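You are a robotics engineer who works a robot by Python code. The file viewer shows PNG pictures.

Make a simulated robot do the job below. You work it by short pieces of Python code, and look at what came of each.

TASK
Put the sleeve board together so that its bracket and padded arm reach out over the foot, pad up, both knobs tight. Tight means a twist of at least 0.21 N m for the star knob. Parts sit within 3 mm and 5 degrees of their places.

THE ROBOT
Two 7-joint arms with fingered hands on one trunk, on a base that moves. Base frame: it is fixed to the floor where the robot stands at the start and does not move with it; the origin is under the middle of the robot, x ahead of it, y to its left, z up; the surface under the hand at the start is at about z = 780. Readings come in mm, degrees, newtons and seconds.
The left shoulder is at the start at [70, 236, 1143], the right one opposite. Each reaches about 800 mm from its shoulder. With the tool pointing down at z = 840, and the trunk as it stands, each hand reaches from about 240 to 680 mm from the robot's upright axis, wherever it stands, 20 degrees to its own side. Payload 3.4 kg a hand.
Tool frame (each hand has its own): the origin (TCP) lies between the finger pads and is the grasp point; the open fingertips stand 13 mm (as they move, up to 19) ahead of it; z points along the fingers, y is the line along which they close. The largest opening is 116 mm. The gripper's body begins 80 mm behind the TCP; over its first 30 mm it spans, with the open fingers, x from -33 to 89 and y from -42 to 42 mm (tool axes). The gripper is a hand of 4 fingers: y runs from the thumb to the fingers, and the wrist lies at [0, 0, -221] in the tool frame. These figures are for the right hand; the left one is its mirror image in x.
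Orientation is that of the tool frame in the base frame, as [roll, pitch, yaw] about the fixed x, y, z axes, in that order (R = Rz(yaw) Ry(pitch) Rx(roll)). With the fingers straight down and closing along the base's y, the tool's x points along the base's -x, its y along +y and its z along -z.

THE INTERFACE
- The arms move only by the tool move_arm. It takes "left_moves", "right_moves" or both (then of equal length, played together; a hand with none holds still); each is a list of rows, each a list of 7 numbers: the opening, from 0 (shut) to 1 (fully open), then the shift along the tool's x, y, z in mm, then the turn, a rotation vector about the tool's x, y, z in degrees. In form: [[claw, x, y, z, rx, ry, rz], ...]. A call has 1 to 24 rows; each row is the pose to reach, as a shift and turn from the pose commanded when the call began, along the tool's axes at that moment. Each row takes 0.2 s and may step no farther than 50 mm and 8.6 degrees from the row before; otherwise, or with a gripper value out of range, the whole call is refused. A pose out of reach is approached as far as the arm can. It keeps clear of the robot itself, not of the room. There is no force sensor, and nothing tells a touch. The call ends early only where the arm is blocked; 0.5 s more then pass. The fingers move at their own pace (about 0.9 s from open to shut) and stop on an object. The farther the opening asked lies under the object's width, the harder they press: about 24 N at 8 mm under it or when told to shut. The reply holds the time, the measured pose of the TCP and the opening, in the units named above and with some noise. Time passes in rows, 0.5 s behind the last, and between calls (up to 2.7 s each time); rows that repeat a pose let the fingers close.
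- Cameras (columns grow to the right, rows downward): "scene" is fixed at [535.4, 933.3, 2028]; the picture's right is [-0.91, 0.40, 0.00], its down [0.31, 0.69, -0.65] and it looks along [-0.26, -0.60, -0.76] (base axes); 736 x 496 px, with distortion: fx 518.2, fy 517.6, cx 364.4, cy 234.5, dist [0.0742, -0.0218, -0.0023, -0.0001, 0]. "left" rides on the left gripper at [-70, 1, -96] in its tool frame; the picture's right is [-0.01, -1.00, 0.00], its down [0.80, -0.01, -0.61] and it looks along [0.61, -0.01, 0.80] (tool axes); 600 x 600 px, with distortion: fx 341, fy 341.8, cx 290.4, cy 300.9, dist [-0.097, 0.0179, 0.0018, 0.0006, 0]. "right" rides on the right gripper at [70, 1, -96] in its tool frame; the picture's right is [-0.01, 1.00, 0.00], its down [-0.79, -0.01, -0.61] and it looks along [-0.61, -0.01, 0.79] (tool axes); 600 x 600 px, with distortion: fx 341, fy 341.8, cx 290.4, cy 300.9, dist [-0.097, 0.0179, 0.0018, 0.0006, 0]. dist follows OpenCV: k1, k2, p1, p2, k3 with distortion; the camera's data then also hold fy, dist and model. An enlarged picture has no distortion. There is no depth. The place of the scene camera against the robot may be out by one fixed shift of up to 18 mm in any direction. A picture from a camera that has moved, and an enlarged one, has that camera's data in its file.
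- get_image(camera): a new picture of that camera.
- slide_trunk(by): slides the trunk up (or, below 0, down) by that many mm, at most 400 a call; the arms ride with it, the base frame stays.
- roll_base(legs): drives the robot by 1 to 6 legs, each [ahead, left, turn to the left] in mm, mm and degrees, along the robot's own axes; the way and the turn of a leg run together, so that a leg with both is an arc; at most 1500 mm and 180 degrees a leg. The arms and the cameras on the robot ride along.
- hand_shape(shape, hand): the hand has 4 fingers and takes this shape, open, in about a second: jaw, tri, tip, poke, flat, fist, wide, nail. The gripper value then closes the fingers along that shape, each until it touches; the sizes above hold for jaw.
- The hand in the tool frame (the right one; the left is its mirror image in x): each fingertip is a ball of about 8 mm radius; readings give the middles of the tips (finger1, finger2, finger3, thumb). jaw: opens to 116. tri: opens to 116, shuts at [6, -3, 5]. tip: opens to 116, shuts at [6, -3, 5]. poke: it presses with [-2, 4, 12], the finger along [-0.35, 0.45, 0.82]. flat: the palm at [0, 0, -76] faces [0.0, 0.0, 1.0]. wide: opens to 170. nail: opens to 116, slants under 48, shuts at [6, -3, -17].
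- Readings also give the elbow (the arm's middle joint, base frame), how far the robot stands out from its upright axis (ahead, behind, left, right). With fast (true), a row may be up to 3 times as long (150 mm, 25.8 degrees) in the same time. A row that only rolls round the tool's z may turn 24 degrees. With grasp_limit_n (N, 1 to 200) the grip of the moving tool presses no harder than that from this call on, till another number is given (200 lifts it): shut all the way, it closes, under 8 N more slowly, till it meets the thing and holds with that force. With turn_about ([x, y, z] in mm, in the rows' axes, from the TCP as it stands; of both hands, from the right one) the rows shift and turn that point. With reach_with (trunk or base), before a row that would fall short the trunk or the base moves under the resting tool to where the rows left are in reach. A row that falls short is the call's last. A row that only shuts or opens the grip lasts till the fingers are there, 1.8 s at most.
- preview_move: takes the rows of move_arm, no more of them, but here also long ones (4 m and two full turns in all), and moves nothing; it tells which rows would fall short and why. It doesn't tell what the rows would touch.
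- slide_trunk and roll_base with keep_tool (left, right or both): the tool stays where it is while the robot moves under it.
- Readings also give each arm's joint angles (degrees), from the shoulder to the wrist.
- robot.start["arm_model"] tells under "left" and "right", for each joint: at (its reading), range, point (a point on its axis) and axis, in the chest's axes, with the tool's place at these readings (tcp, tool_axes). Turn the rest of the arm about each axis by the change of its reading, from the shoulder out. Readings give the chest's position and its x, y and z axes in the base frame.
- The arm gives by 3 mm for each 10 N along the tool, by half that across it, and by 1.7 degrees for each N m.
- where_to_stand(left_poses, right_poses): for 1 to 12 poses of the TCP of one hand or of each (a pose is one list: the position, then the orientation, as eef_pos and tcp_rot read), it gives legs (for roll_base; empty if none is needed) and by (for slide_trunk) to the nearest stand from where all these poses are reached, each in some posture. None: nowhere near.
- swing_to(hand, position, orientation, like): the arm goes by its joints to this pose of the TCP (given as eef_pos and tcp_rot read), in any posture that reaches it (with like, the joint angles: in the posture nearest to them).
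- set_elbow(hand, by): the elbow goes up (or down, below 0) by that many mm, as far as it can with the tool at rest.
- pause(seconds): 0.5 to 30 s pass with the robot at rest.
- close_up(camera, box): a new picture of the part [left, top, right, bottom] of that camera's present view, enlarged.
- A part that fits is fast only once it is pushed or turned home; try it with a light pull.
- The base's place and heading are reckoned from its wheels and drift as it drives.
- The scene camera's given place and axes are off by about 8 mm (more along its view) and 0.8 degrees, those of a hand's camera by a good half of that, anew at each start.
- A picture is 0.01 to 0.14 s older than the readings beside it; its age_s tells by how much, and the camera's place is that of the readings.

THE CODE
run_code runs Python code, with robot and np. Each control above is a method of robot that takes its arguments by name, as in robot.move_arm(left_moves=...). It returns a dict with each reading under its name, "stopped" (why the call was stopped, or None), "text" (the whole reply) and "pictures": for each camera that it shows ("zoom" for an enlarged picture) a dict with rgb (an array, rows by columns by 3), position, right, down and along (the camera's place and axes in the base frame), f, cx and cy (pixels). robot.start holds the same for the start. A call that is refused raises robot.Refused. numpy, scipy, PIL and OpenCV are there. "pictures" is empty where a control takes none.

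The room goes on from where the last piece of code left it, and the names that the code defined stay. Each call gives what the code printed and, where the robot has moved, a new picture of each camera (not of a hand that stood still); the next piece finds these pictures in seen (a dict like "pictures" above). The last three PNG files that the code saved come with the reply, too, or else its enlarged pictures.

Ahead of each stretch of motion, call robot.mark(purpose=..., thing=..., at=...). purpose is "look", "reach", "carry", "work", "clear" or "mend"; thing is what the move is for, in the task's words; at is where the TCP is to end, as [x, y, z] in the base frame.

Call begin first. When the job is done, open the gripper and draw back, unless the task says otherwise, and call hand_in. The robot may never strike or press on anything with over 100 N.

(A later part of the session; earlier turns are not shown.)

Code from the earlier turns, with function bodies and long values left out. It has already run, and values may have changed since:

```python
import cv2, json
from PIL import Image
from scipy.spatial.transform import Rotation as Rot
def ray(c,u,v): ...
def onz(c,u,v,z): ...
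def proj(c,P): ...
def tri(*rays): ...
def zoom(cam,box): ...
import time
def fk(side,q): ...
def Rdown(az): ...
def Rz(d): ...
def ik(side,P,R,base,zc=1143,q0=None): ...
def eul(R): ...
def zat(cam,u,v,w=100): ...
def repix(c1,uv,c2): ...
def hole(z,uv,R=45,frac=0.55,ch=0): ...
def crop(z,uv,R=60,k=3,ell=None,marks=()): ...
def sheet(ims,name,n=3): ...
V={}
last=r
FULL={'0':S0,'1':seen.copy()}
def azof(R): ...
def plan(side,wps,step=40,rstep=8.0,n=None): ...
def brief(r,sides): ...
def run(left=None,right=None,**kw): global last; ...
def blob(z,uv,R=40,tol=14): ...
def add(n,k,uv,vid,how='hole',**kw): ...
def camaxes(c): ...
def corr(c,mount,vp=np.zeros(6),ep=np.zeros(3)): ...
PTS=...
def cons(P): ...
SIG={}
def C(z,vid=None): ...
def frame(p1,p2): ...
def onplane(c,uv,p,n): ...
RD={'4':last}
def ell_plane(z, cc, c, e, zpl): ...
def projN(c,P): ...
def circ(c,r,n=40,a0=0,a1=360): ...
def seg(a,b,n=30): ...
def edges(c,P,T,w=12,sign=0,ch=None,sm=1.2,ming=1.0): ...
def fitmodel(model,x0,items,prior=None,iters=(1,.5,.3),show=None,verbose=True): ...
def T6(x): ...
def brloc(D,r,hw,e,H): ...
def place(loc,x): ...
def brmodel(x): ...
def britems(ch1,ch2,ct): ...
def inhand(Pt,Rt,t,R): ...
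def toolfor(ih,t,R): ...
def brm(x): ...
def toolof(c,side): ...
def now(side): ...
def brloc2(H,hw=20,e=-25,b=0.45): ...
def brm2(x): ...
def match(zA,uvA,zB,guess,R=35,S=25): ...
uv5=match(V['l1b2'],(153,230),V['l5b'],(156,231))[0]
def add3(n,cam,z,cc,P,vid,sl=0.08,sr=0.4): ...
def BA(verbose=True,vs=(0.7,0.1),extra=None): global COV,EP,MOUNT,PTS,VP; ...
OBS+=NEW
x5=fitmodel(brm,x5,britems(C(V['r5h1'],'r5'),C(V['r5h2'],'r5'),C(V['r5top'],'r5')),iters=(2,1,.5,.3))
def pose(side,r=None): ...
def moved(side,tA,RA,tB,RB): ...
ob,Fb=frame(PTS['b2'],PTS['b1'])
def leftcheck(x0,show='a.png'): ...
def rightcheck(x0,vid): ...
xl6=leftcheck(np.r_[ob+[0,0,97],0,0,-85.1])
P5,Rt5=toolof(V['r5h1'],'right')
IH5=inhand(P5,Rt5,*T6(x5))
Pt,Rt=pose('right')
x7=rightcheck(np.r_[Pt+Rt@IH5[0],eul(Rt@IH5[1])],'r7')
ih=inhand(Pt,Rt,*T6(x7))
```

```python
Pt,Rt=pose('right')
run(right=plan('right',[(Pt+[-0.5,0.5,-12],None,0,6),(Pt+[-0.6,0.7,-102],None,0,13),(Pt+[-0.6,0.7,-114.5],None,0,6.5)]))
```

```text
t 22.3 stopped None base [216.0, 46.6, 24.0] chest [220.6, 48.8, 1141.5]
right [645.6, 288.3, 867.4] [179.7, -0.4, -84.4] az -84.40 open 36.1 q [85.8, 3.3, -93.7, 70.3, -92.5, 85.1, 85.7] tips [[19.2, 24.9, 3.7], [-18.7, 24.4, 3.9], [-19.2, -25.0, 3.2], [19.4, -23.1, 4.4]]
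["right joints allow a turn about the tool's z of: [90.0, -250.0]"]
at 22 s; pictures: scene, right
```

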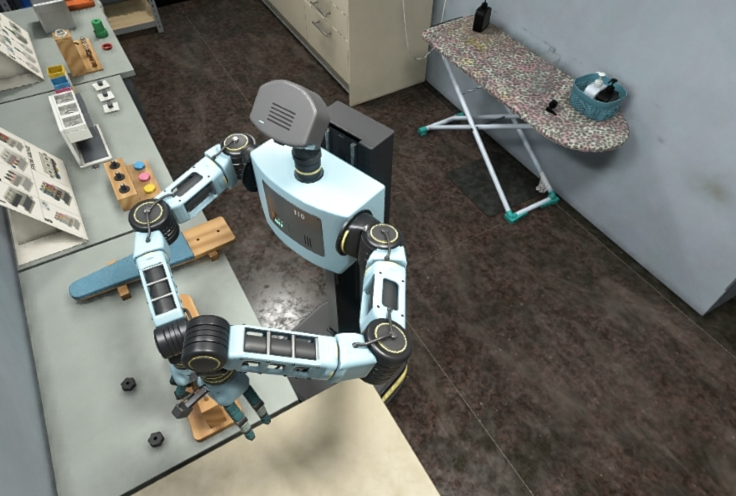

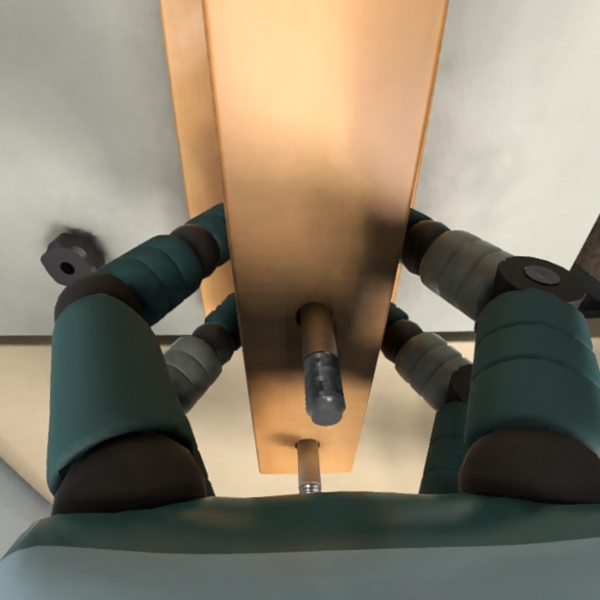

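```python
FULL['8']=seen.copy()
V['r8b1']=zat('right',325,385,130); V['r8k2']=zat('right',72,262); V['r8b2']=zat('right',309,460)
V['l8a']=zat('left',460,140,160); V['l8b1']=zat('left',500,170);V['l8b2']=zat('left',445,140)
sheet([V[k]['rgb'] for k in ('r8b1','r8k2','r8b2','l8a')],'a.png',2)
sheet([V[k]['rgb'] for k in ('l8b1','l8b2')],'b.png',2)
print(pose('right')[0],proj(C(V['r8b1']),PTS['b1']))
```

```text
[645.6 287.8 867.2] [287.6 470.3]
at 22 s; pictures: a.png, b.png
```

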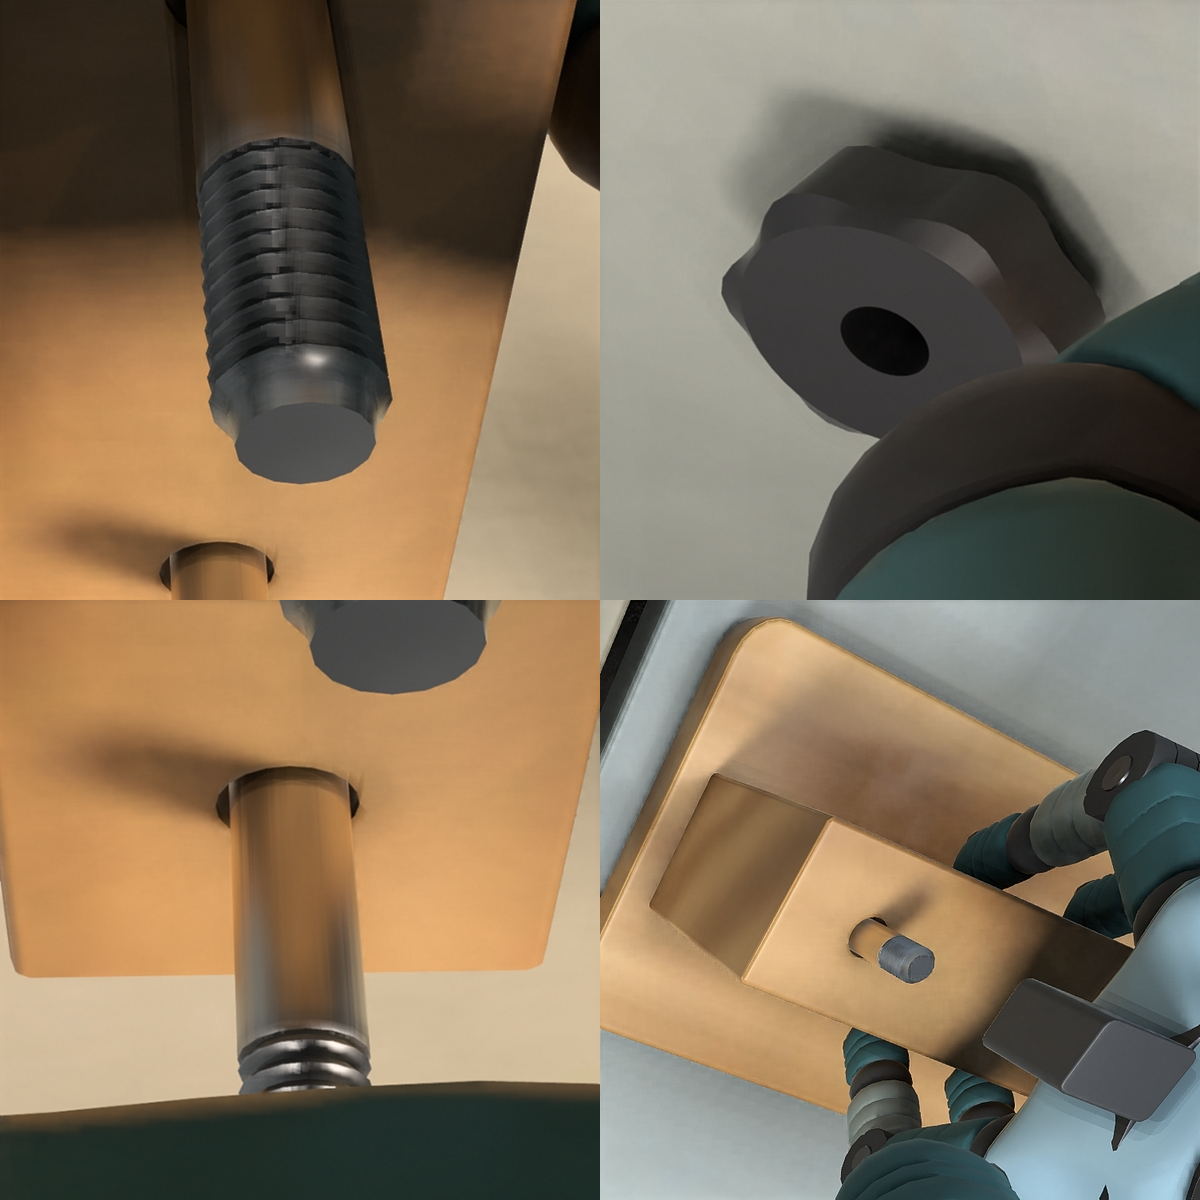

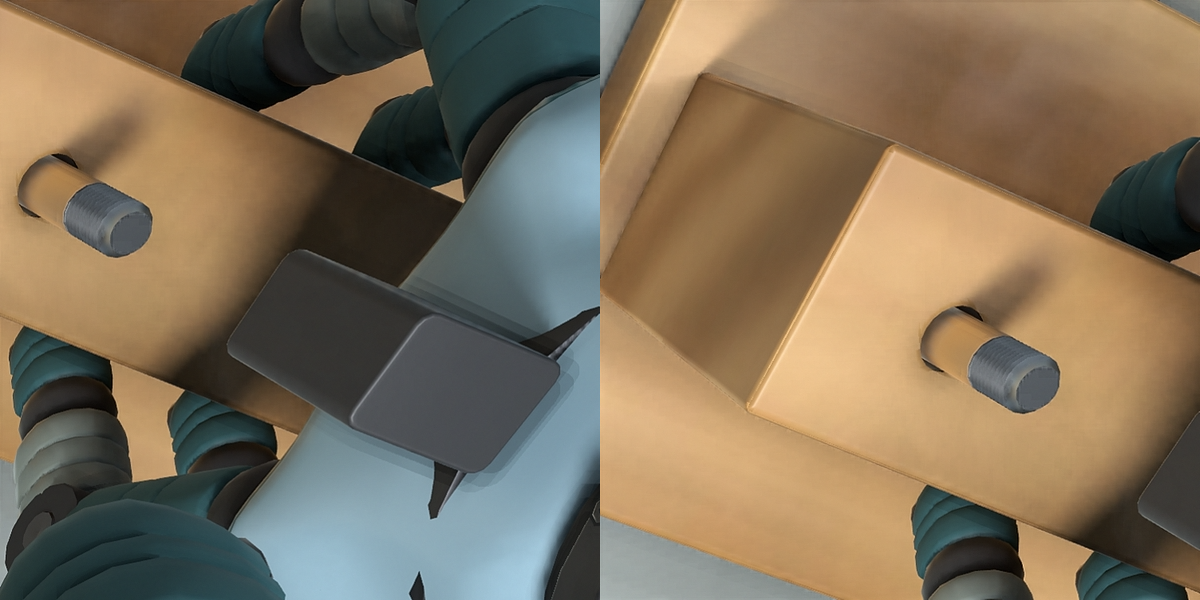

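```python
ims=[];NEW=[]
add('b1','r8b1',(305,443),'r8','blob',R=90,tol=9); add('k2','r8k2',(285,341),'r8',R=75); add('b2','l8b2',(439,387),'l8','blob',tol=12)
SIGV=1; OBS+=NEW; NEW=[]; sheet(ims,'a.png'); BA()
oa,Fa=frame(PTS['a1'],PTS['a2']); GA=oa+Fa@[168,0,0]; print(GA,azof(Fa))
Pt,Rt=pose('right')
robot.mark(purpose="clear", thing="bracket", at=[float(Pt[0]),float(Pt[1]-25),945.])
run(right=plan('right',[(Pt,None,0.5),(Pt+[0,0,4],None,0.58),(Pt+[2,-25,78],None,0.7,28)]))
robot.mark(purpose="reach", thing="padded arm", at=[float(GA[0]),float(GA[1]),814.])
rows=plan('right',[((652,180,962),Rdown(-70),0.8,45),((GA[0],GA[1]+45,925),Rdown(0),1.0,42),((GA[0],GA[1],880),Rdown(azof(Fa)),1.0,24)])
print(robot.preview_move(right_moves=rows)['text']); run(right=rows)
```

```text
b1 r8b1 [295.7 423.6] [114.1 143.2 118.4]
k2 r8k2 [284.4 340.8] [ 59.3  94.8 118.4]
b2 l8b2 [437.  387.7] [33.1 49.9 41.1]
cost 40.7 dof 68
scene [ 9.03 -3.44  0.16  0.01  0.74  0.51  0.07] +- [2.49 3.03 3.92 0.1  0.11 0.12 0.19]
left [ 0.85  3.72 -0.93  0.14 -0.03  0.49 -0.  ] +- [0.99 1.53 1.79 0.1  0.15 0.17 0.05]
right [-6.01  0.27  5.23 -0.49  0.2   0.43  0.02] +- [0.71 1.34 1.65 0.1  0.11 0.13 0.05]
ep {0: array([-0.08, -1.21,  0.02]), 1: array([0., 0., 0.])}
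H1 [ 642.36  349.8  1035.58] +- [0.9  0.83 2.01]
H2 [ 647.52  286.09 1035.27] +- [0.82 0.85 2.05]
a1 [ 490.31 -211.85  815.89] +- [0.8  1.57 2.31]
a2 [ 553.73 -203.14  815.89] +- [0.79 1.29 2.3 ]
b1 [645.98 280.72 921.58] +- [0.82 0.78 2.05]
b1f [645.94 280.67 796.82] +- [0.83 0.79 2.24]
b2 [640.55 344.49 921.58] +- [0.9  0.78 2.05]
b2f [640.67 344.47 796.84] +- [0.93 0.81 2.25]
h1 [ 572.52 -320.5   869.59] +- [0.87 0.98 2.12]
h2 [ 636.23 -314.24  869.54] +- [0.85 0.91 2.12]
k1 [816.05 170.13 793.97] +- [0.83 0.7  2.19]
k2 [777.88 336.4  793.97] +- [0.98 0.82 2.18]
l1 [ 0.67  0.14 -0.01 -0.03 -0.05  0.03]
l2 [-0.04 -0.26  0.03  0.    0.   -0.02]
l5 [-0.51 -0.02  0.19  0.01 -0.   -0.03]
l8 [-0.28 -0.   -0.   -0.    0.03 -0.02]
r0 [-0.   -0.01  0.09 -0.01 -0.01 -0.  ]
r1 [-0.45 -0.42 -1.11 -0.05  0.01  0.04]
r2 [ 0.54 -0.24 -0.04  0.02 -0.07 -0.1 ]
r3 [ 0.18 -0.29  0.32 -0.02 -0.01  0.01]
r5 [-0.17  0.15 -0.07  0.04  0.05  0.03]
r8 [ 0.07  0.96  0.58 -0.01  0.09  0.  ]
big [('b1f', 's', array([ 1.55, -0.05]))]
[ 656.7 -189.   815.9] 7.826090718230988
t 24.7 stopped None base [216.0, 46.6, 24.0] chest [219.9, 48.8, 1141.3]
right [648.8, 262.8, 945.1] [179.7, -0.3, -84.4] az -84.40 open 79.0 q [92.9, 9.3, -88.6, 78.4, -87.5, 92.6, 87.6] tips [[18.3, 47.5, 5.2], [-19.5, 48.2, 4.2], [-19.3, -48.1, 4.8], [19.0, -48.3, 3.7]]
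["right joints allow a turn about the tool's z of: [80.0, -250.0]"]
every row is in reach
right fingertips at the last pose, as now bent (base frame): [[681.0, -235.0, 872.0], [643.0, -240.0, 873.0], [630.0, -145.0, 872.0], [668.0, -138.0, 873.0]]
t 28.1 stopped None base [216.0, 46.6, 24.0] chest [221.0, 47.0, 1140.2]
right [656.6, -191.2, 878.0] [-179.5, 0.4, 7.9] az 7.90 open 114.2 q [84.2, 106.6, -93.6, 132.8, -94.6, 82.0, -47.3] tips [[18.7, 65.9, 3.6], [-19.1, 65.9, 4.2], [-19.1, -66.1, 5.2], [18.6, -66.2, 4.1]]
["right joints allow a turn about the tool's z of: [220.0, -120.0]"]
at 28 s; pictures: scene, right, a.png
```

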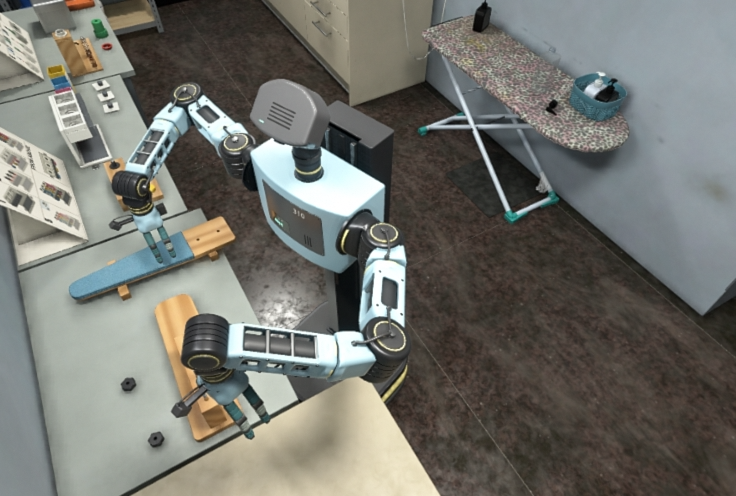

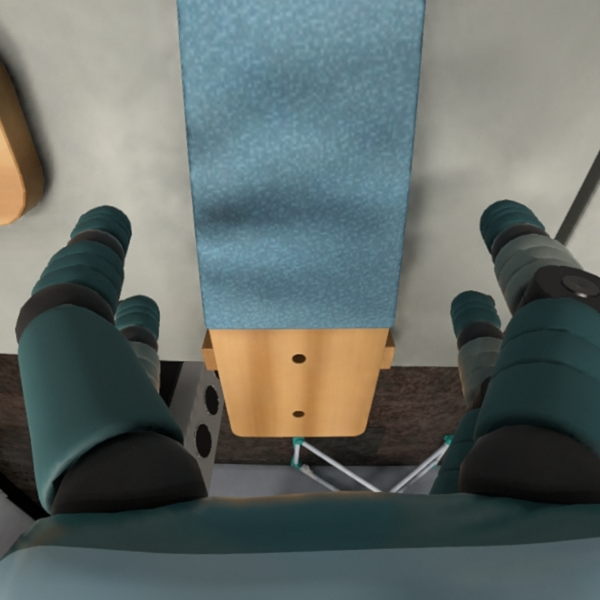

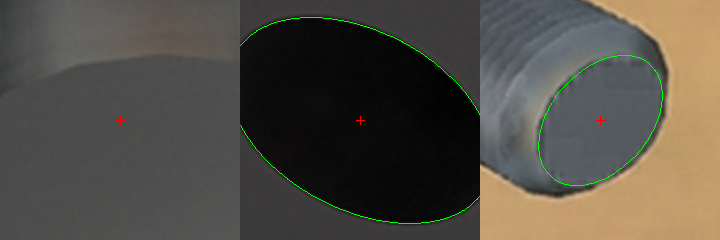

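```python
FULL['9']=seen.copy()
OBS=[o_ for o_ in OBS if not (o_[0]=='b1' and o_[4]=='r8')]
V['r9a']=zat('right',299,386); V['r9w']=zat('right',299,360,220); V['s9']=zat('scene',165,250,123)
V['l9b1']=zat('left',500,170);V['l9b2']=zat('left',445,140);V['l9c']=zat('left',420,110,130)
ims=[];NEW=[]
add('b1','r8b1',(305.5,443),'r8','pt')
add('a2','r9a',repix(seen['right'],(299,358),V['r9a']),'r9',R=70); add('a1','r9a',repix(seen['right'],(298,414),V['r9a']),'r9',R=60)
OBS+=NEW;NEW=[]; sheet(ims,'a.png'); BA()
oa,Fa=frame(PTS['a1'],PTS['a2']); c9=C(seen['right']|{'cam':'right'},'r9')
for uv in ((206,328),(394,327),(198,268),(402,268),(189,160),(412,160),(178,10),(424,10)): print('pad',Fa.T@(onz(c9,*uv,oa[2]+10)-oa))
sheet([V['r9w']['rgb'],V['l9b1']['rgb'],V['l9b2']['rgb'],V['l9c']['rgb']],'b.png',2); Image.fromarray(V['s9']['rgb']).save('c.png')
Pt,Rt=pose('right'); print(Pt,eul(Rt),Fa.T@(Pt-oa))
```

```text
b1 r8b1 [305.5 443. ] None
a2 r9a [298.8 133.7] [57. 84. 89.]
a1 r9a [296.7 463.9] [40.8 71.3 89.5]
cost 39.3 dof 72
scene [ 9.13 -3.59  1.31  0.02  0.72  0.5   0.07] +- [2.47 2.98 3.91 0.1  0.11 0.12 0.19]
left [ 0.97  4.05 -0.86  0.13 -0.01  0.49 -0.01] +- [0.97 1.52 1.79 0.1  0.15 0.17 0.05]
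right [-5.93  0.02  5.19 -0.54  0.2   0.39  0.02] +- [0.69 1.33 1.64 0.1  0.11 0.13 0.05]
ep {0: array([ 0.03, -1.56,  0.02]), 1: array([0., 0., 0.])}
H1 [ 642.17  349.43 1035.65] +- [0.88 0.8  2.01]
H2 [ 647.36  285.76 1035.27] +- [0.8  0.82 2.04]
a1 [ 490.47 -212.19  815.82] +- [0.77 1.09 2.14]
a2 [ 553.88 -203.49  815.82] +- [0.75 0.97 2.15]
b1 [645.8  280.5  922.03] +- [0.79 0.74 2.04]
b1f [645.77 280.45 797.42] +- [0.81 0.76 2.24]
b2 [640.35 344.27 922.02] +- [0.88 0.75 2.05]
b2f [640.47 344.24 797.44] +- [0.91 0.77 2.25]
h1 [ 572.67 -320.74  869.6 ] +- [0.85 0.94 2.1 ]
h2 [ 636.38 -314.44  869.55] +- [0.83 0.87 2.1 ]
k1 [815.76 170.09 794.48] +- [0.81 0.65 2.18]
k2 [777.57 336.17 794.48] +- [0.96 0.77 2.18]
l1 [ 0.66  0.15  0.05 -0.03 -0.05  0.03]
l2 [-0.05 -0.25  0.09  0.    0.   -0.02]
l5 [-0.51 -0.06  0.09  0.01 -0.   -0.03]
l8 [-0.28 -0.01  0.   -0.    0.03 -0.02]
r0 [ 0.   -0.01 -0.04 -0.    0.   -0.  ]
r1 [-0.52 -0.34 -0.87 -0.05  0.04  0.02]
r2 [ 0.53 -0.17  0.11  0.02 -0.04 -0.11]
r3 [ 0.2  -0.44  0.35 -0.02 -0.02  0.01]
r5 [-0.24  0.    0.02  0.03  0.06  0.02]
r8 [0.29 1.01 0.08 0.04 0.03 0.04]
r9 [-0.07  0.11  0.1   0.    0.01  0.  ]
big [('b1f', 's', array([ 1.51, -0.13]))]
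pad [101.3  53.8  10. ]
pad [100.8 -54.4  10. ]
pad [142.1  51.1  10. ]
pad [141.  -51.4  10. ]
pad [195.  46.  10.]
pad [194.1 -46.2  10. ]
pad [245.8  41.5  10. ]
pad [245.  -41.5  10. ]
[ 655.7 -190.8  877.3] [-179.58180850257602, 0.35239080502047676, 7.83382993537716] [166.6  -1.2  61.5]
at 28 s; pictures: a.png, b.png, c.png
```

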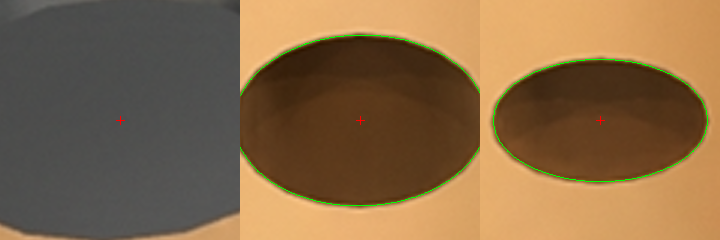

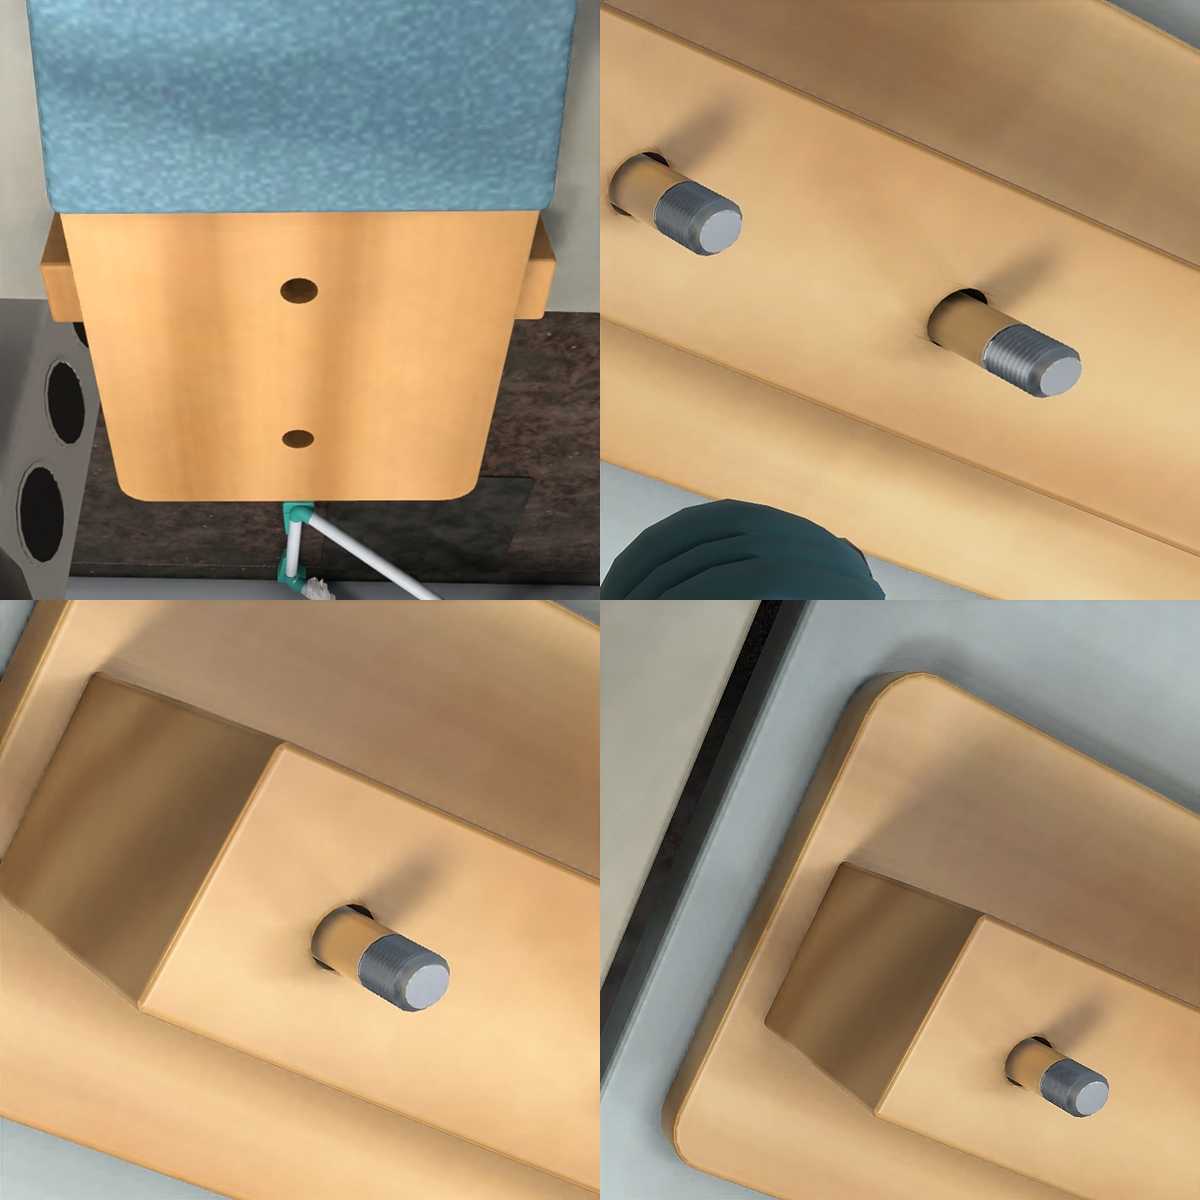

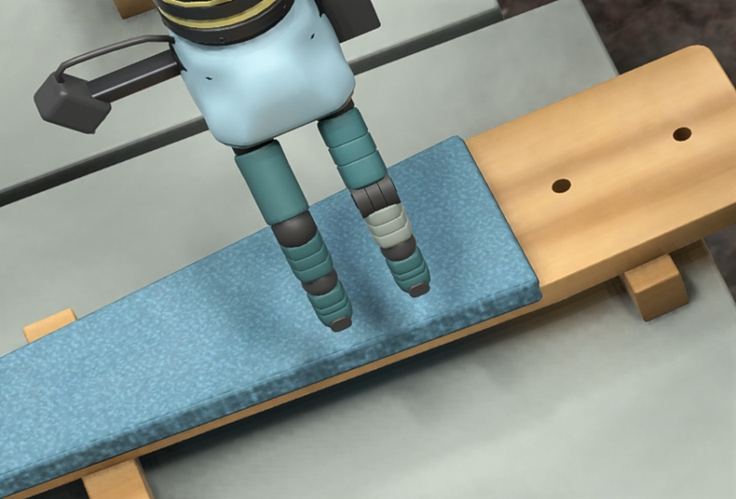

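```python
GA=oa+Fa@[166,0.0,-1]
rows=plan('right',[(GA+[0,0,22],Rdown(azof(Fa)),1.0,20),(GA,None,1.0,11)])
rows+=[[0.0]+rows[-1][1:]]
run(right=rows)
```

```text
t 30.7 stopped None base [216.0, 46.6, 24.0] chest [220.8, 47.5, 1140.2]
right [655.3, -189.8, 815.4] [179.7, -0.2, 7.9] az 7.90 open 96.3 q [77.3, 102.7, -100.2, 130.1, -103.2, 70.9, -44.3] tips [[19.1, 54.1, 4.7], [-18.8, 59.5, 4.8], [-18.7, -59.4, 6.2], [19.6, -52.5, 4.2]]
["right joints allow a turn about the tool's z of: [210.0, -120.0]"]
at 31 s; pictures: scene, right
```

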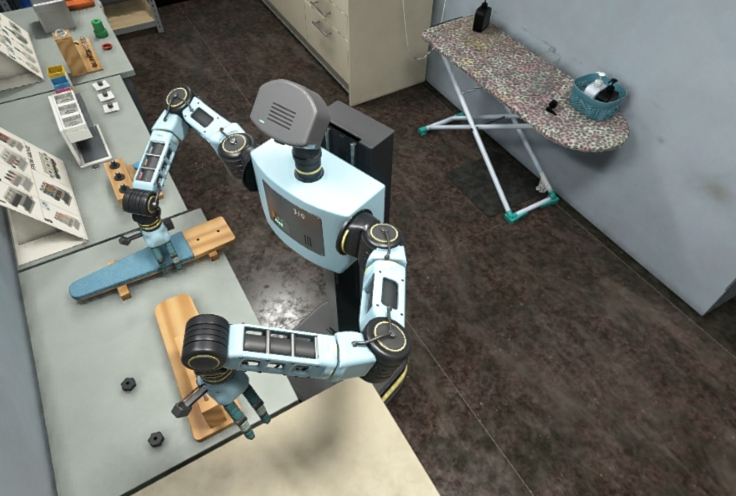

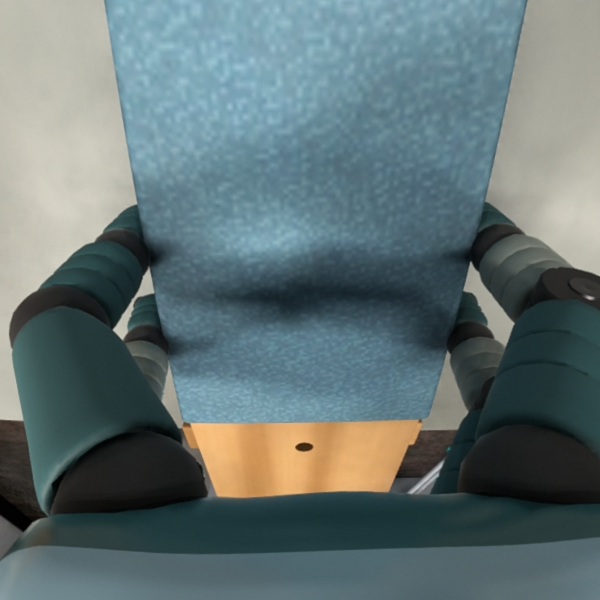

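```python
FULL['10']=seen.copy(); RD['10']=last
V['r10a']=zat('right',304,447); V['r10w']=zat('right',304,380,330); V['s10']=zat('scene',175,250,123)
sheet([V['r10a']['rgb'],V['r10w']['rgb']],'a.png',2)
im=V['s10']['rgb'].copy(); cs=C(V['s10'])
for h in ('a1','a2'): cv2.drawMarker(im,tuple(int(round(x)) for x in proj(cs,PTS[h])),(0,255,255),0,10,1)
Image.fromarray(im).save('b.png')
Pt,Rt=pose('right'); print(Pt,eul(Rt),Fa.T@(Pt-oa))
c,e=hole(V['r10a'],(300,300),R=80); print(ell_plane(V['r10a'],C(V['r10a']),c,e,oa[2]),PTS['a2'])
```

```text
[ 654.8 -189.5  814.6] [179.81738982581285, -0.21895332840058512, 7.799066233064897] [165.9   0.2  -1.2]
(array([ 556.1, -203.4,  815.8]), np.float64(9.293749629310247)) [ 553.9 -203.5  815.8]
at 31 s; pictures: a.png, b.png
```

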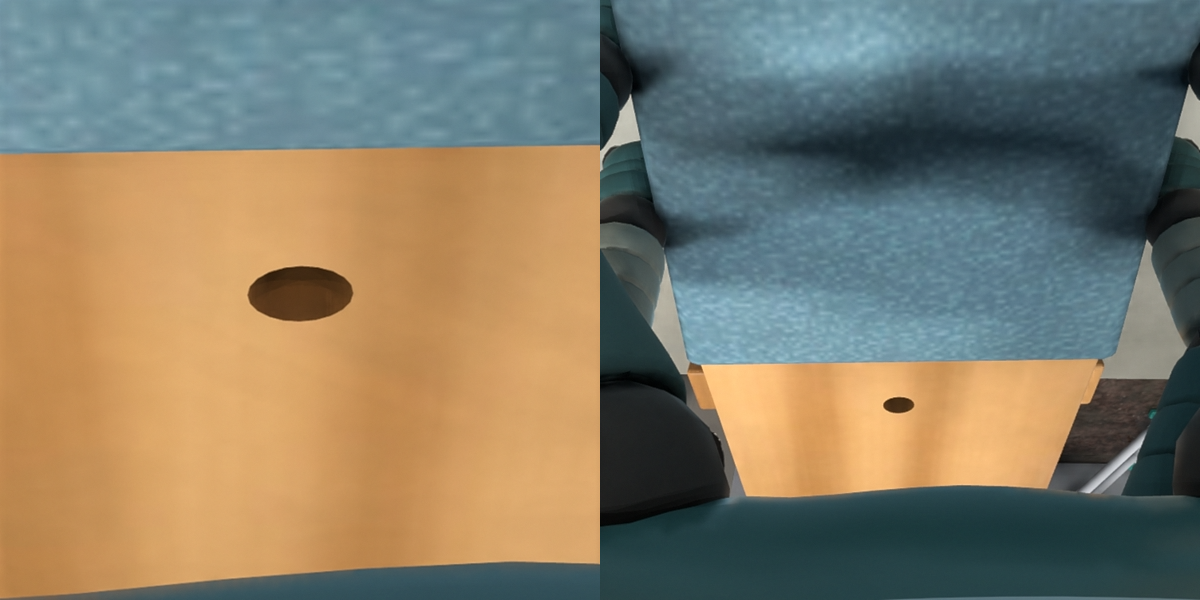

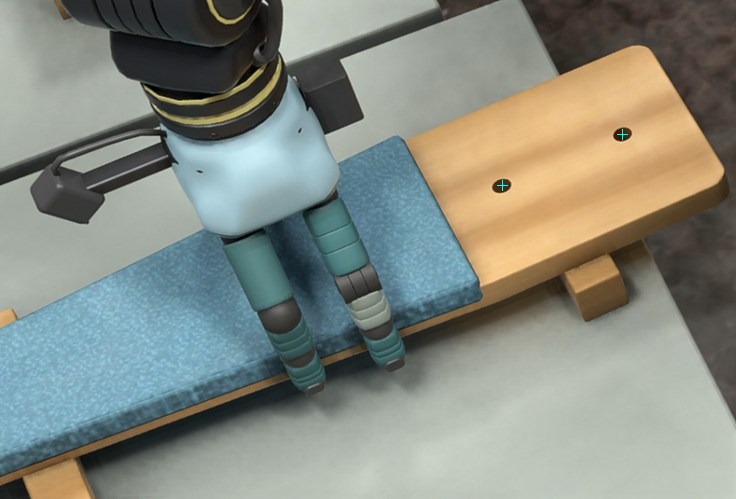

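```python
Pt,Rt=pose('right'); IHA=inhand(Pt,Rt,oa,Fa)
ob,Fb=frame(PTS['b2'],PTS['b1'])
Pg,Rg=toolfor(IHA,ob+[0,0,16+15],Fb); print(Pg,eul(Rg))
robot.mark(purpose="carry", thing="padded arm", at=[float(Pg[0]),float(Pg[1]),907.])
run(right=plan('right',[(Pt+[0,0,8],None,0),(Pt+[0,0,40],None,0,16)]))
```

```text
[654.6 179.  951.8] [179.81738982581285, -0.21895332840058512, -85.12606854594704]
t 32.1 stopped None base [216.0, 46.6, 24.0] chest [221.5, 46.6, 1140.1]
right [655.8, -191.2, 854.2] [180.0, -0.2, 7.7] az 7.70 open 95.9 q [79.6, 105.6, -94.5, 132.6, -98.1, 77.3, -45.8] tips [[19.1, 54.1, 4.7], [-18.8, 59.5, 4.8], [-18.7, -59.4, 6.2], [19.6, -52.5, 4.2]]
["right joints allow a turn about the tool's z of: [210.0, -120.0]"]
at 32 s; pictures: scene, right
```

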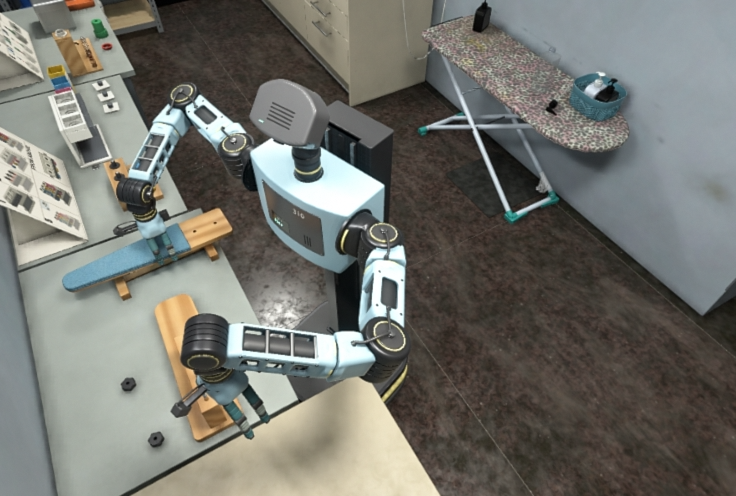

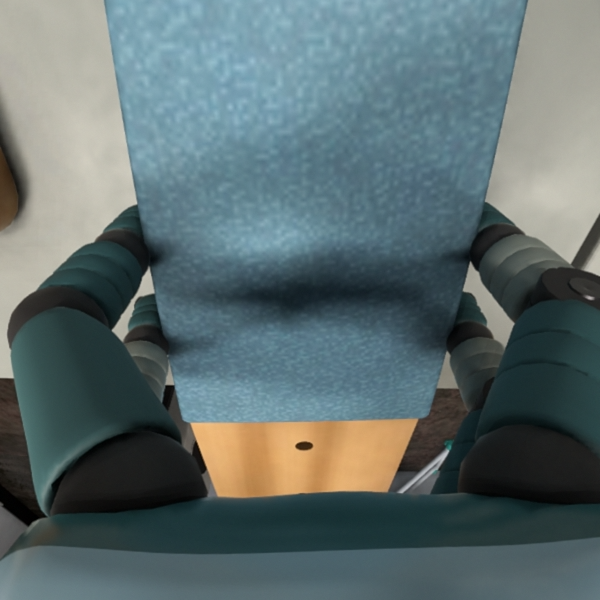

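```python
Pt,Rt=pose('right')
rows=plan('right',[((657,-110,900),Rdown(-8),0,32),((656,0,942),Rdown(-38),0,32),((655,140,958),Rdown(-78),0,32),(Pg+[0,-8,3],Rg,0,16),(Pg,Rg,0,10)])
print(len(rows),robot.preview_move(right_moves=rows)['text']); run(right=rows)
```

```text
15 every row is in reach
right fingertips at the last pose, as now bent (base frame): [[603.0, 157.0, 946.0], [595.0, 195.0, 946.0], [713.0, 205.0, 945.0], [710.0, 166.0, 946.0]]
t 35.7 stopped None base [216.0, 46.6, 24.0] chest [221.9, 49.6, 1138.6]
right [654.2, 180.2, 952.0] [180.0, -0.7, -85.3] az -85.30 open 95.3 q [94.6, 26.5, -89.1, 97.9, -85.7, 93.0, 91.0] tips [[19.1, 54.1, 4.7], [-18.9, 56.7, 5.5], [-18.7, -59.4, 6.2], [19.6, -52.5, 4.2]]
["right joints allow a turn about the tool's z of: [80.0, -260.0]"]
at 36 s; pictures: scene, right
```

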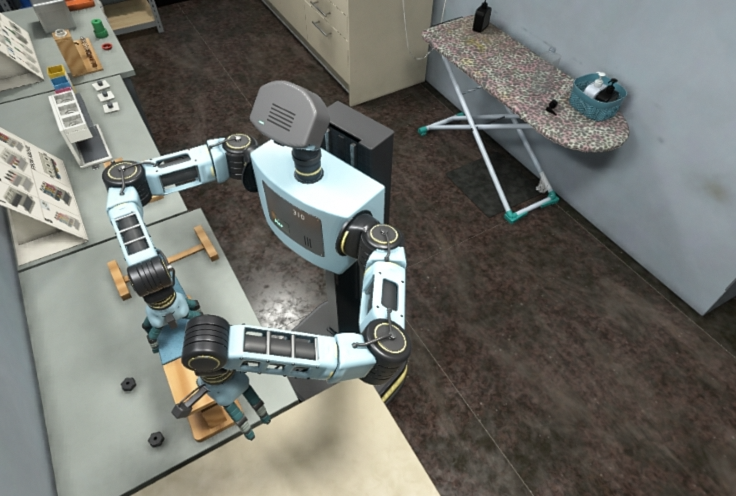

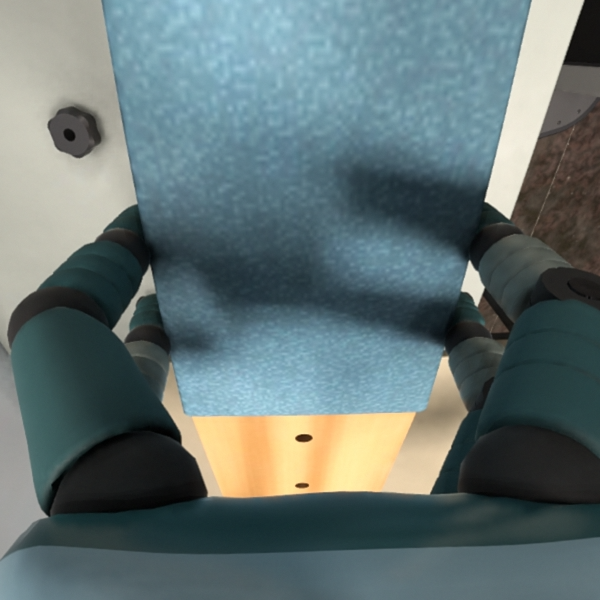

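```python
FULL['11']=seen.copy(); RD['11']=last
V['r11a']=zat('right',303,461); V['r11w']=zat('right',304,380,330); V['r11k1']=zat('right',73,132)
L=robot.get_image(camera='left')['pictures']['left']; L['cam']='left'
V['l11w']=zat('left',480,165,240);V['l11b1']=zat('left',545,185);V['l11b2']=zat('left',485,160);V['l11c']=zat('left',420,110,130)
sheet([V[k]['rgb'] for k in ('l11w','l11c','l11b1','l11b2')],'a.png',2); sheet([V['r11a']['rgb'],V['r11k1']['rgb']],'b.png',2)
```

```text
at 36 s; pictures: a.png, b.png
```

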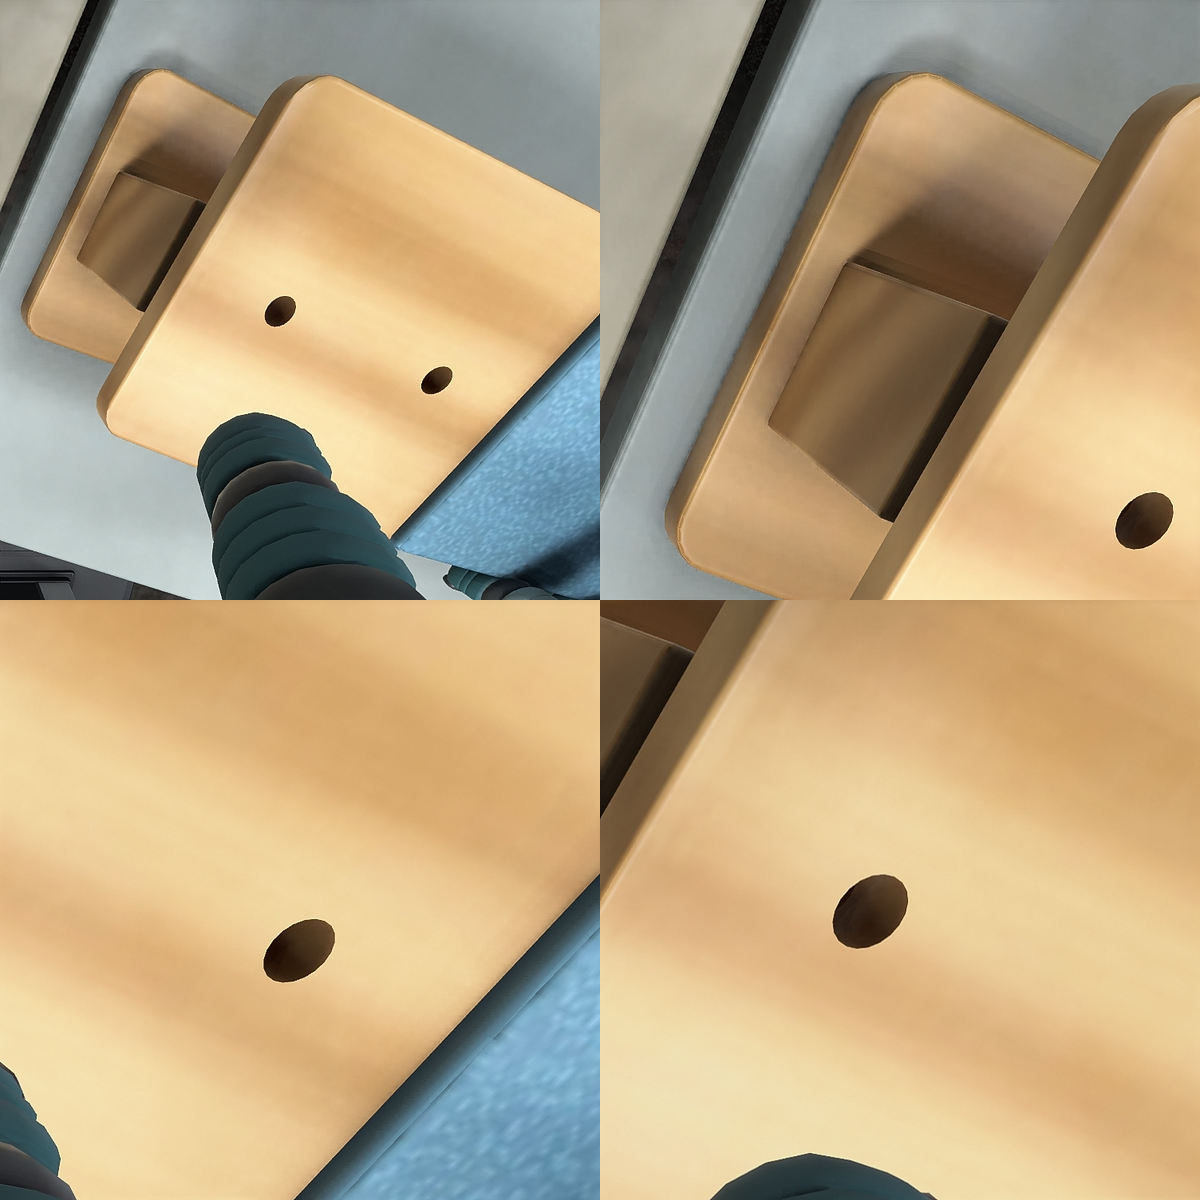

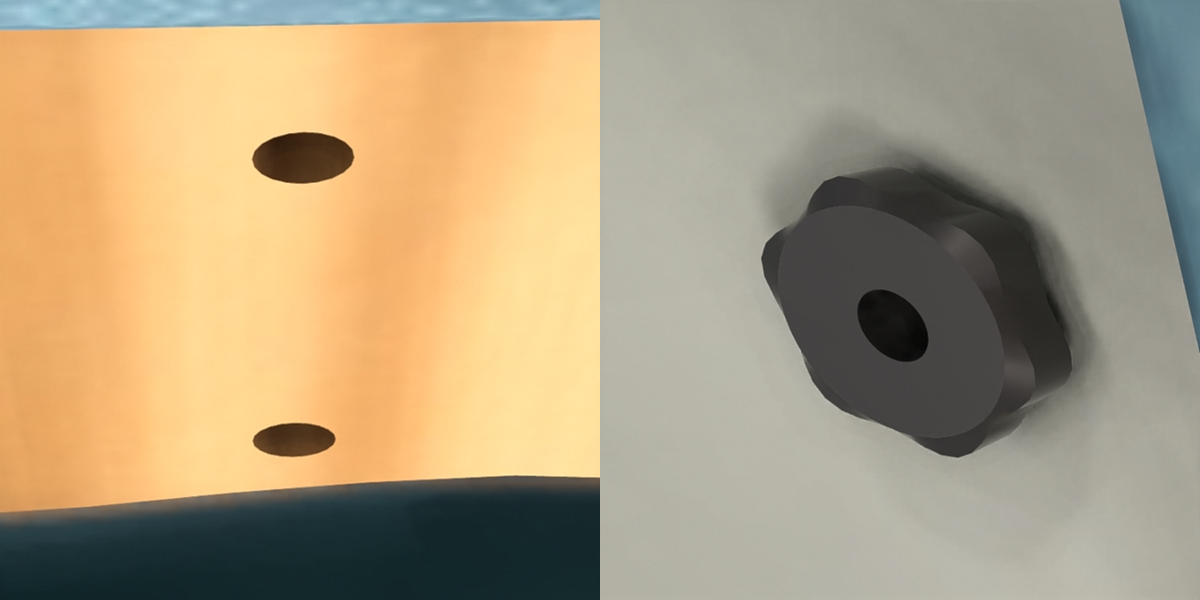

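```python
ims=[];NEW=[]
add('b1','l9b1',(461,377),'l9','blob',tol=20); add('b2','l9b2',(428,387),'l9','blob',tol=20)
add('A1','l11b2',(270,311),'l11',R=60); add('A2','l11b1',(299,350),'l11',R=60)
add('A1','r11a',(294,440),'r11',R=52); add('A2','r11a',(303,158),'r11',R=70); add('k1','r11k1',(293,325),'r11',R=55)
FC={'fc1':(305,78),'fc2':(85,555)}
for n,uv in FC.items():
    m,q=match(V['l9c'],uv,V['l11c'],uv,R=30); print(m,q)
    add(n,'l9c',uv,'l9','pt'); add(n,'l11c',m,'l11','pt'); PTS[n]=onz(C(V['l9c']),*uv,797.4); SIG[n]=0.5
sheet(ims,'a.png',4); OBS+=NEW; NEW=[]
PTS['A1']=ob+[0,0,25]; PTS['A2']=PTS['b1']+[0,0,27]
def ex1(P): return [(P[n][2]-P['b2f'][2])/1 for n in ('fc1','fc2')]+[(np.linalg.norm(P['A1']-P['A2'])-64)/0.05]
t0=time.time(); BA(extra=ex1); print(time.time()-t0)
with np.printoptions(precision=2): print(PTS['A1']-PTS['b2'],COV('A1','b2'),PTS['A2']-PTS['b1'],COV('A2','b1'))
```

```text
b1 l9b1 [460.4 376.1] [29.3 46.5 50.3]
b2 l9b2 [426.8 385.8] [34.6 49.3 45.1]
A1 l11b2 [269.7 311.2] [61.1 85.  46.6]
A2 l11b1 [298.5 350.4] [50.5 80.  53.3]
A1 r11a [293.7 439.4] [33.4 82.  88.3]
A2 r11a [302.7 157.4] [ 50.8 100.9  87.9]
k1 r11k1 [292.5 325.3] [ 55.5  83.8 136.4]
[309.4  78.6] 0.9925953149795532
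fc1 l9c [305.  78.] None
fc1 l11c [309.4  78.6] None
[ 88.6 555.6] 0.903520941734314
fc2 l9c [ 85. 555.] None
fc2 l11c [ 88.6 555.6] None
cost 40.8 dof 85
scene [ 9.04 -3.6   1.45  0.02  0.72  0.5   0.07] +- [2.46 2.97 3.9  0.1  0.1  0.11 0.19]
left [ 1.01  4.16 -0.84  0.13  0.02  0.46 -0.01] +- [0.91 1.5  1.77 0.1  0.14 0.15 0.05]
right [-5.96 -0.03  5.23 -0.56  0.19  0.42  0.02] +- [0.67 1.32 1.64 0.09 0.11 0.12 0.05]
ep {0: array([-0.06, -1.48,  0.03]), 1: array([0., 0., 0.])}
A1 [640.79 346.54 943.48] +- [0.9  0.86 2.08]
A2 [645.77 282.81 946.54] +- [0.81 0.86 2.06]
H1 [ 642.19  349.41 1035.7 ] +- [0.87 0.8  2.01]
H2 [ 647.36  285.74 1035.3 ] +- [0.79 0.82 2.04]
a1 [ 490.46 -212.1   815.85] +- [0.77 1.07 2.14]
a2 [ 553.88 -203.44  815.85] +- [0.75 0.96 2.14]
b1 [645.81 280.5  922.12] +- [0.78 0.74 2.04]
b1f [645.79 280.45 797.55] +- [0.79 0.75 2.23]
b2 [640.35 344.27 922.11] +- [0.87 0.74 2.04]
b2f [640.48 344.24 797.58] +- [0.9  0.77 2.24]
fc1 [693.92 379.49 797.59] +- [1.03 0.88 2.45]
fc2 [581.31 367.62 797.57] +- [1.   0.93 2.45]
h1 [ 572.64 -320.7   869.58] +- [0.84 0.93 2.1 ]
h2 [ 636.35 -314.43  869.52] +- [0.83 0.86 2.1 ]
k1 [815.74 170.09 794.61] +- [0.8  0.64 2.17]
k2 [777.56 336.15 794.6 ] +- [0.95 0.77 2.16]
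l1 [ 0.63  0.2   0.03 -0.02 -0.05  0.02]
l11 [-0.1  -0.03 -0.   -0.01 -0.01  0.02]
l2 [-0.08 -0.2   0.07  0.01  0.   -0.03]
l5 [-0.5  -0.01  0.08  0.01  0.   -0.03]
l8 [-0.31  0.03 -0.02  0.    0.03 -0.02]
l9 [ 0.2  -0.17  0.07 -0.01 -0.   -0.  ]
r0 [-0.   -0.01 -0.02 -0.    0.   -0.  ]
r1 [-0.57 -0.33 -0.81 -0.05  0.04  0.04]
r11 [ 0.22  0.03 -0.3  -0.    0.03 -0.05]
r2 [ 0.48 -0.16  0.15  0.02 -0.05 -0.09]
r3 [ 0.2  -0.46  0.36 -0.03 -0.02  0.01]
r5 [-0.3  -0.03  0.09  0.04  0.05  0.03]
r8 [0.24 1.04 0.19 0.05 0.03 0.04]
r9 [-0.08  0.09  0.11  0.    0.01  0.  ]
big []
0.9079279899597168
[ 0.44  2.28 21.37] [0.27 0.45 0.6 ] [-0.05  2.31 24.42] [0.28 0.44 0.49]
at 36 s; pictures: a.png
```

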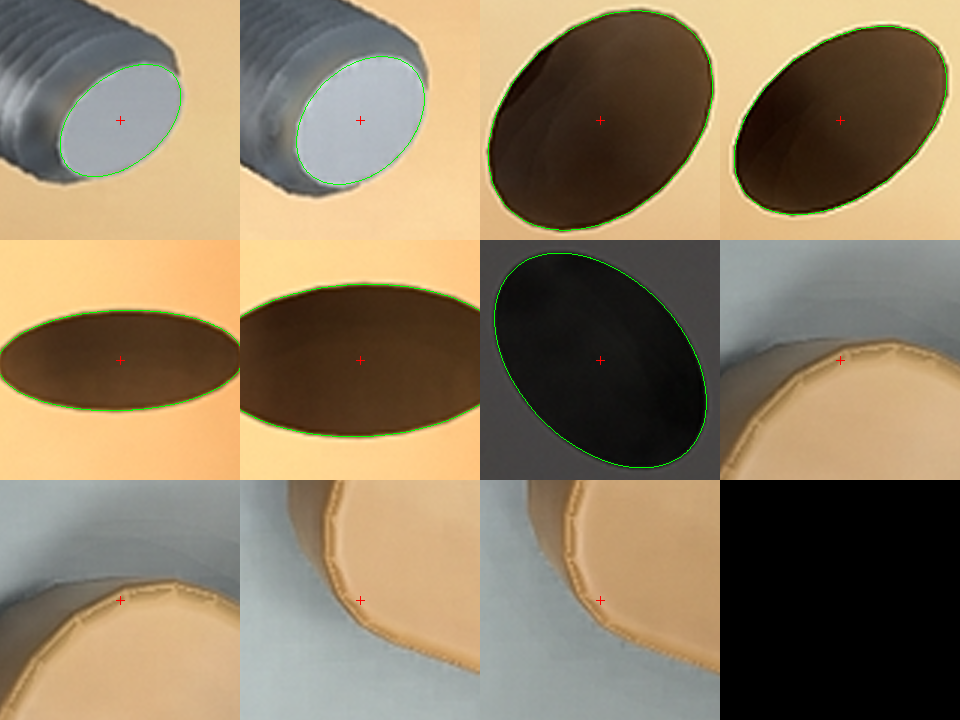

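```python
def armframe(A1,A2):
    ex=(A2-A1)/np.linalg.norm(A2-A1); ey=np.cross([0,0,1],ex); ey/=np.linalg.norm(ey); return np.c_[ex,ey,np.cross(ex,ey)]
ob,Fb=frame(PTS['b2'],PTS['b1'])
Pg,Rg=moved('right',PTS['A1'],armframe(PTS['A1'],PTS['A2']),ob+[0,0,16+4],Fb); print(pose('right')[0],Pg,eul(Rg))
run(right=plan('right',[(Pg,Rg,0,4)]))
```

```text
[654.1 182.  952.5] [654.9 179.6 943.3] [-179.95091102442257, 2.0375288076869222, -84.86665883160919]
t 36.9 stopped None base [216.0, 46.6, 24.0] chest [221.9, 49.5, 1138.6]
right [657.0, 177.7, 941.8] [179.9, 2.0, -84.9] az -84.90 open 95.3 q [93.0, 29.3, -89.0, 100.5, -87.1, 89.9, 90.2] tips [[19.1, 54.1, 4.7], [-18.9, 56.7, 5.5], [-18.7, -59.4, 6.2], [19.6, -52.5, 4.2]]
["right joints allow a turn about the tool's z of: [80.0, -260.0]"]
at 37 s; pictures: scene, right
```

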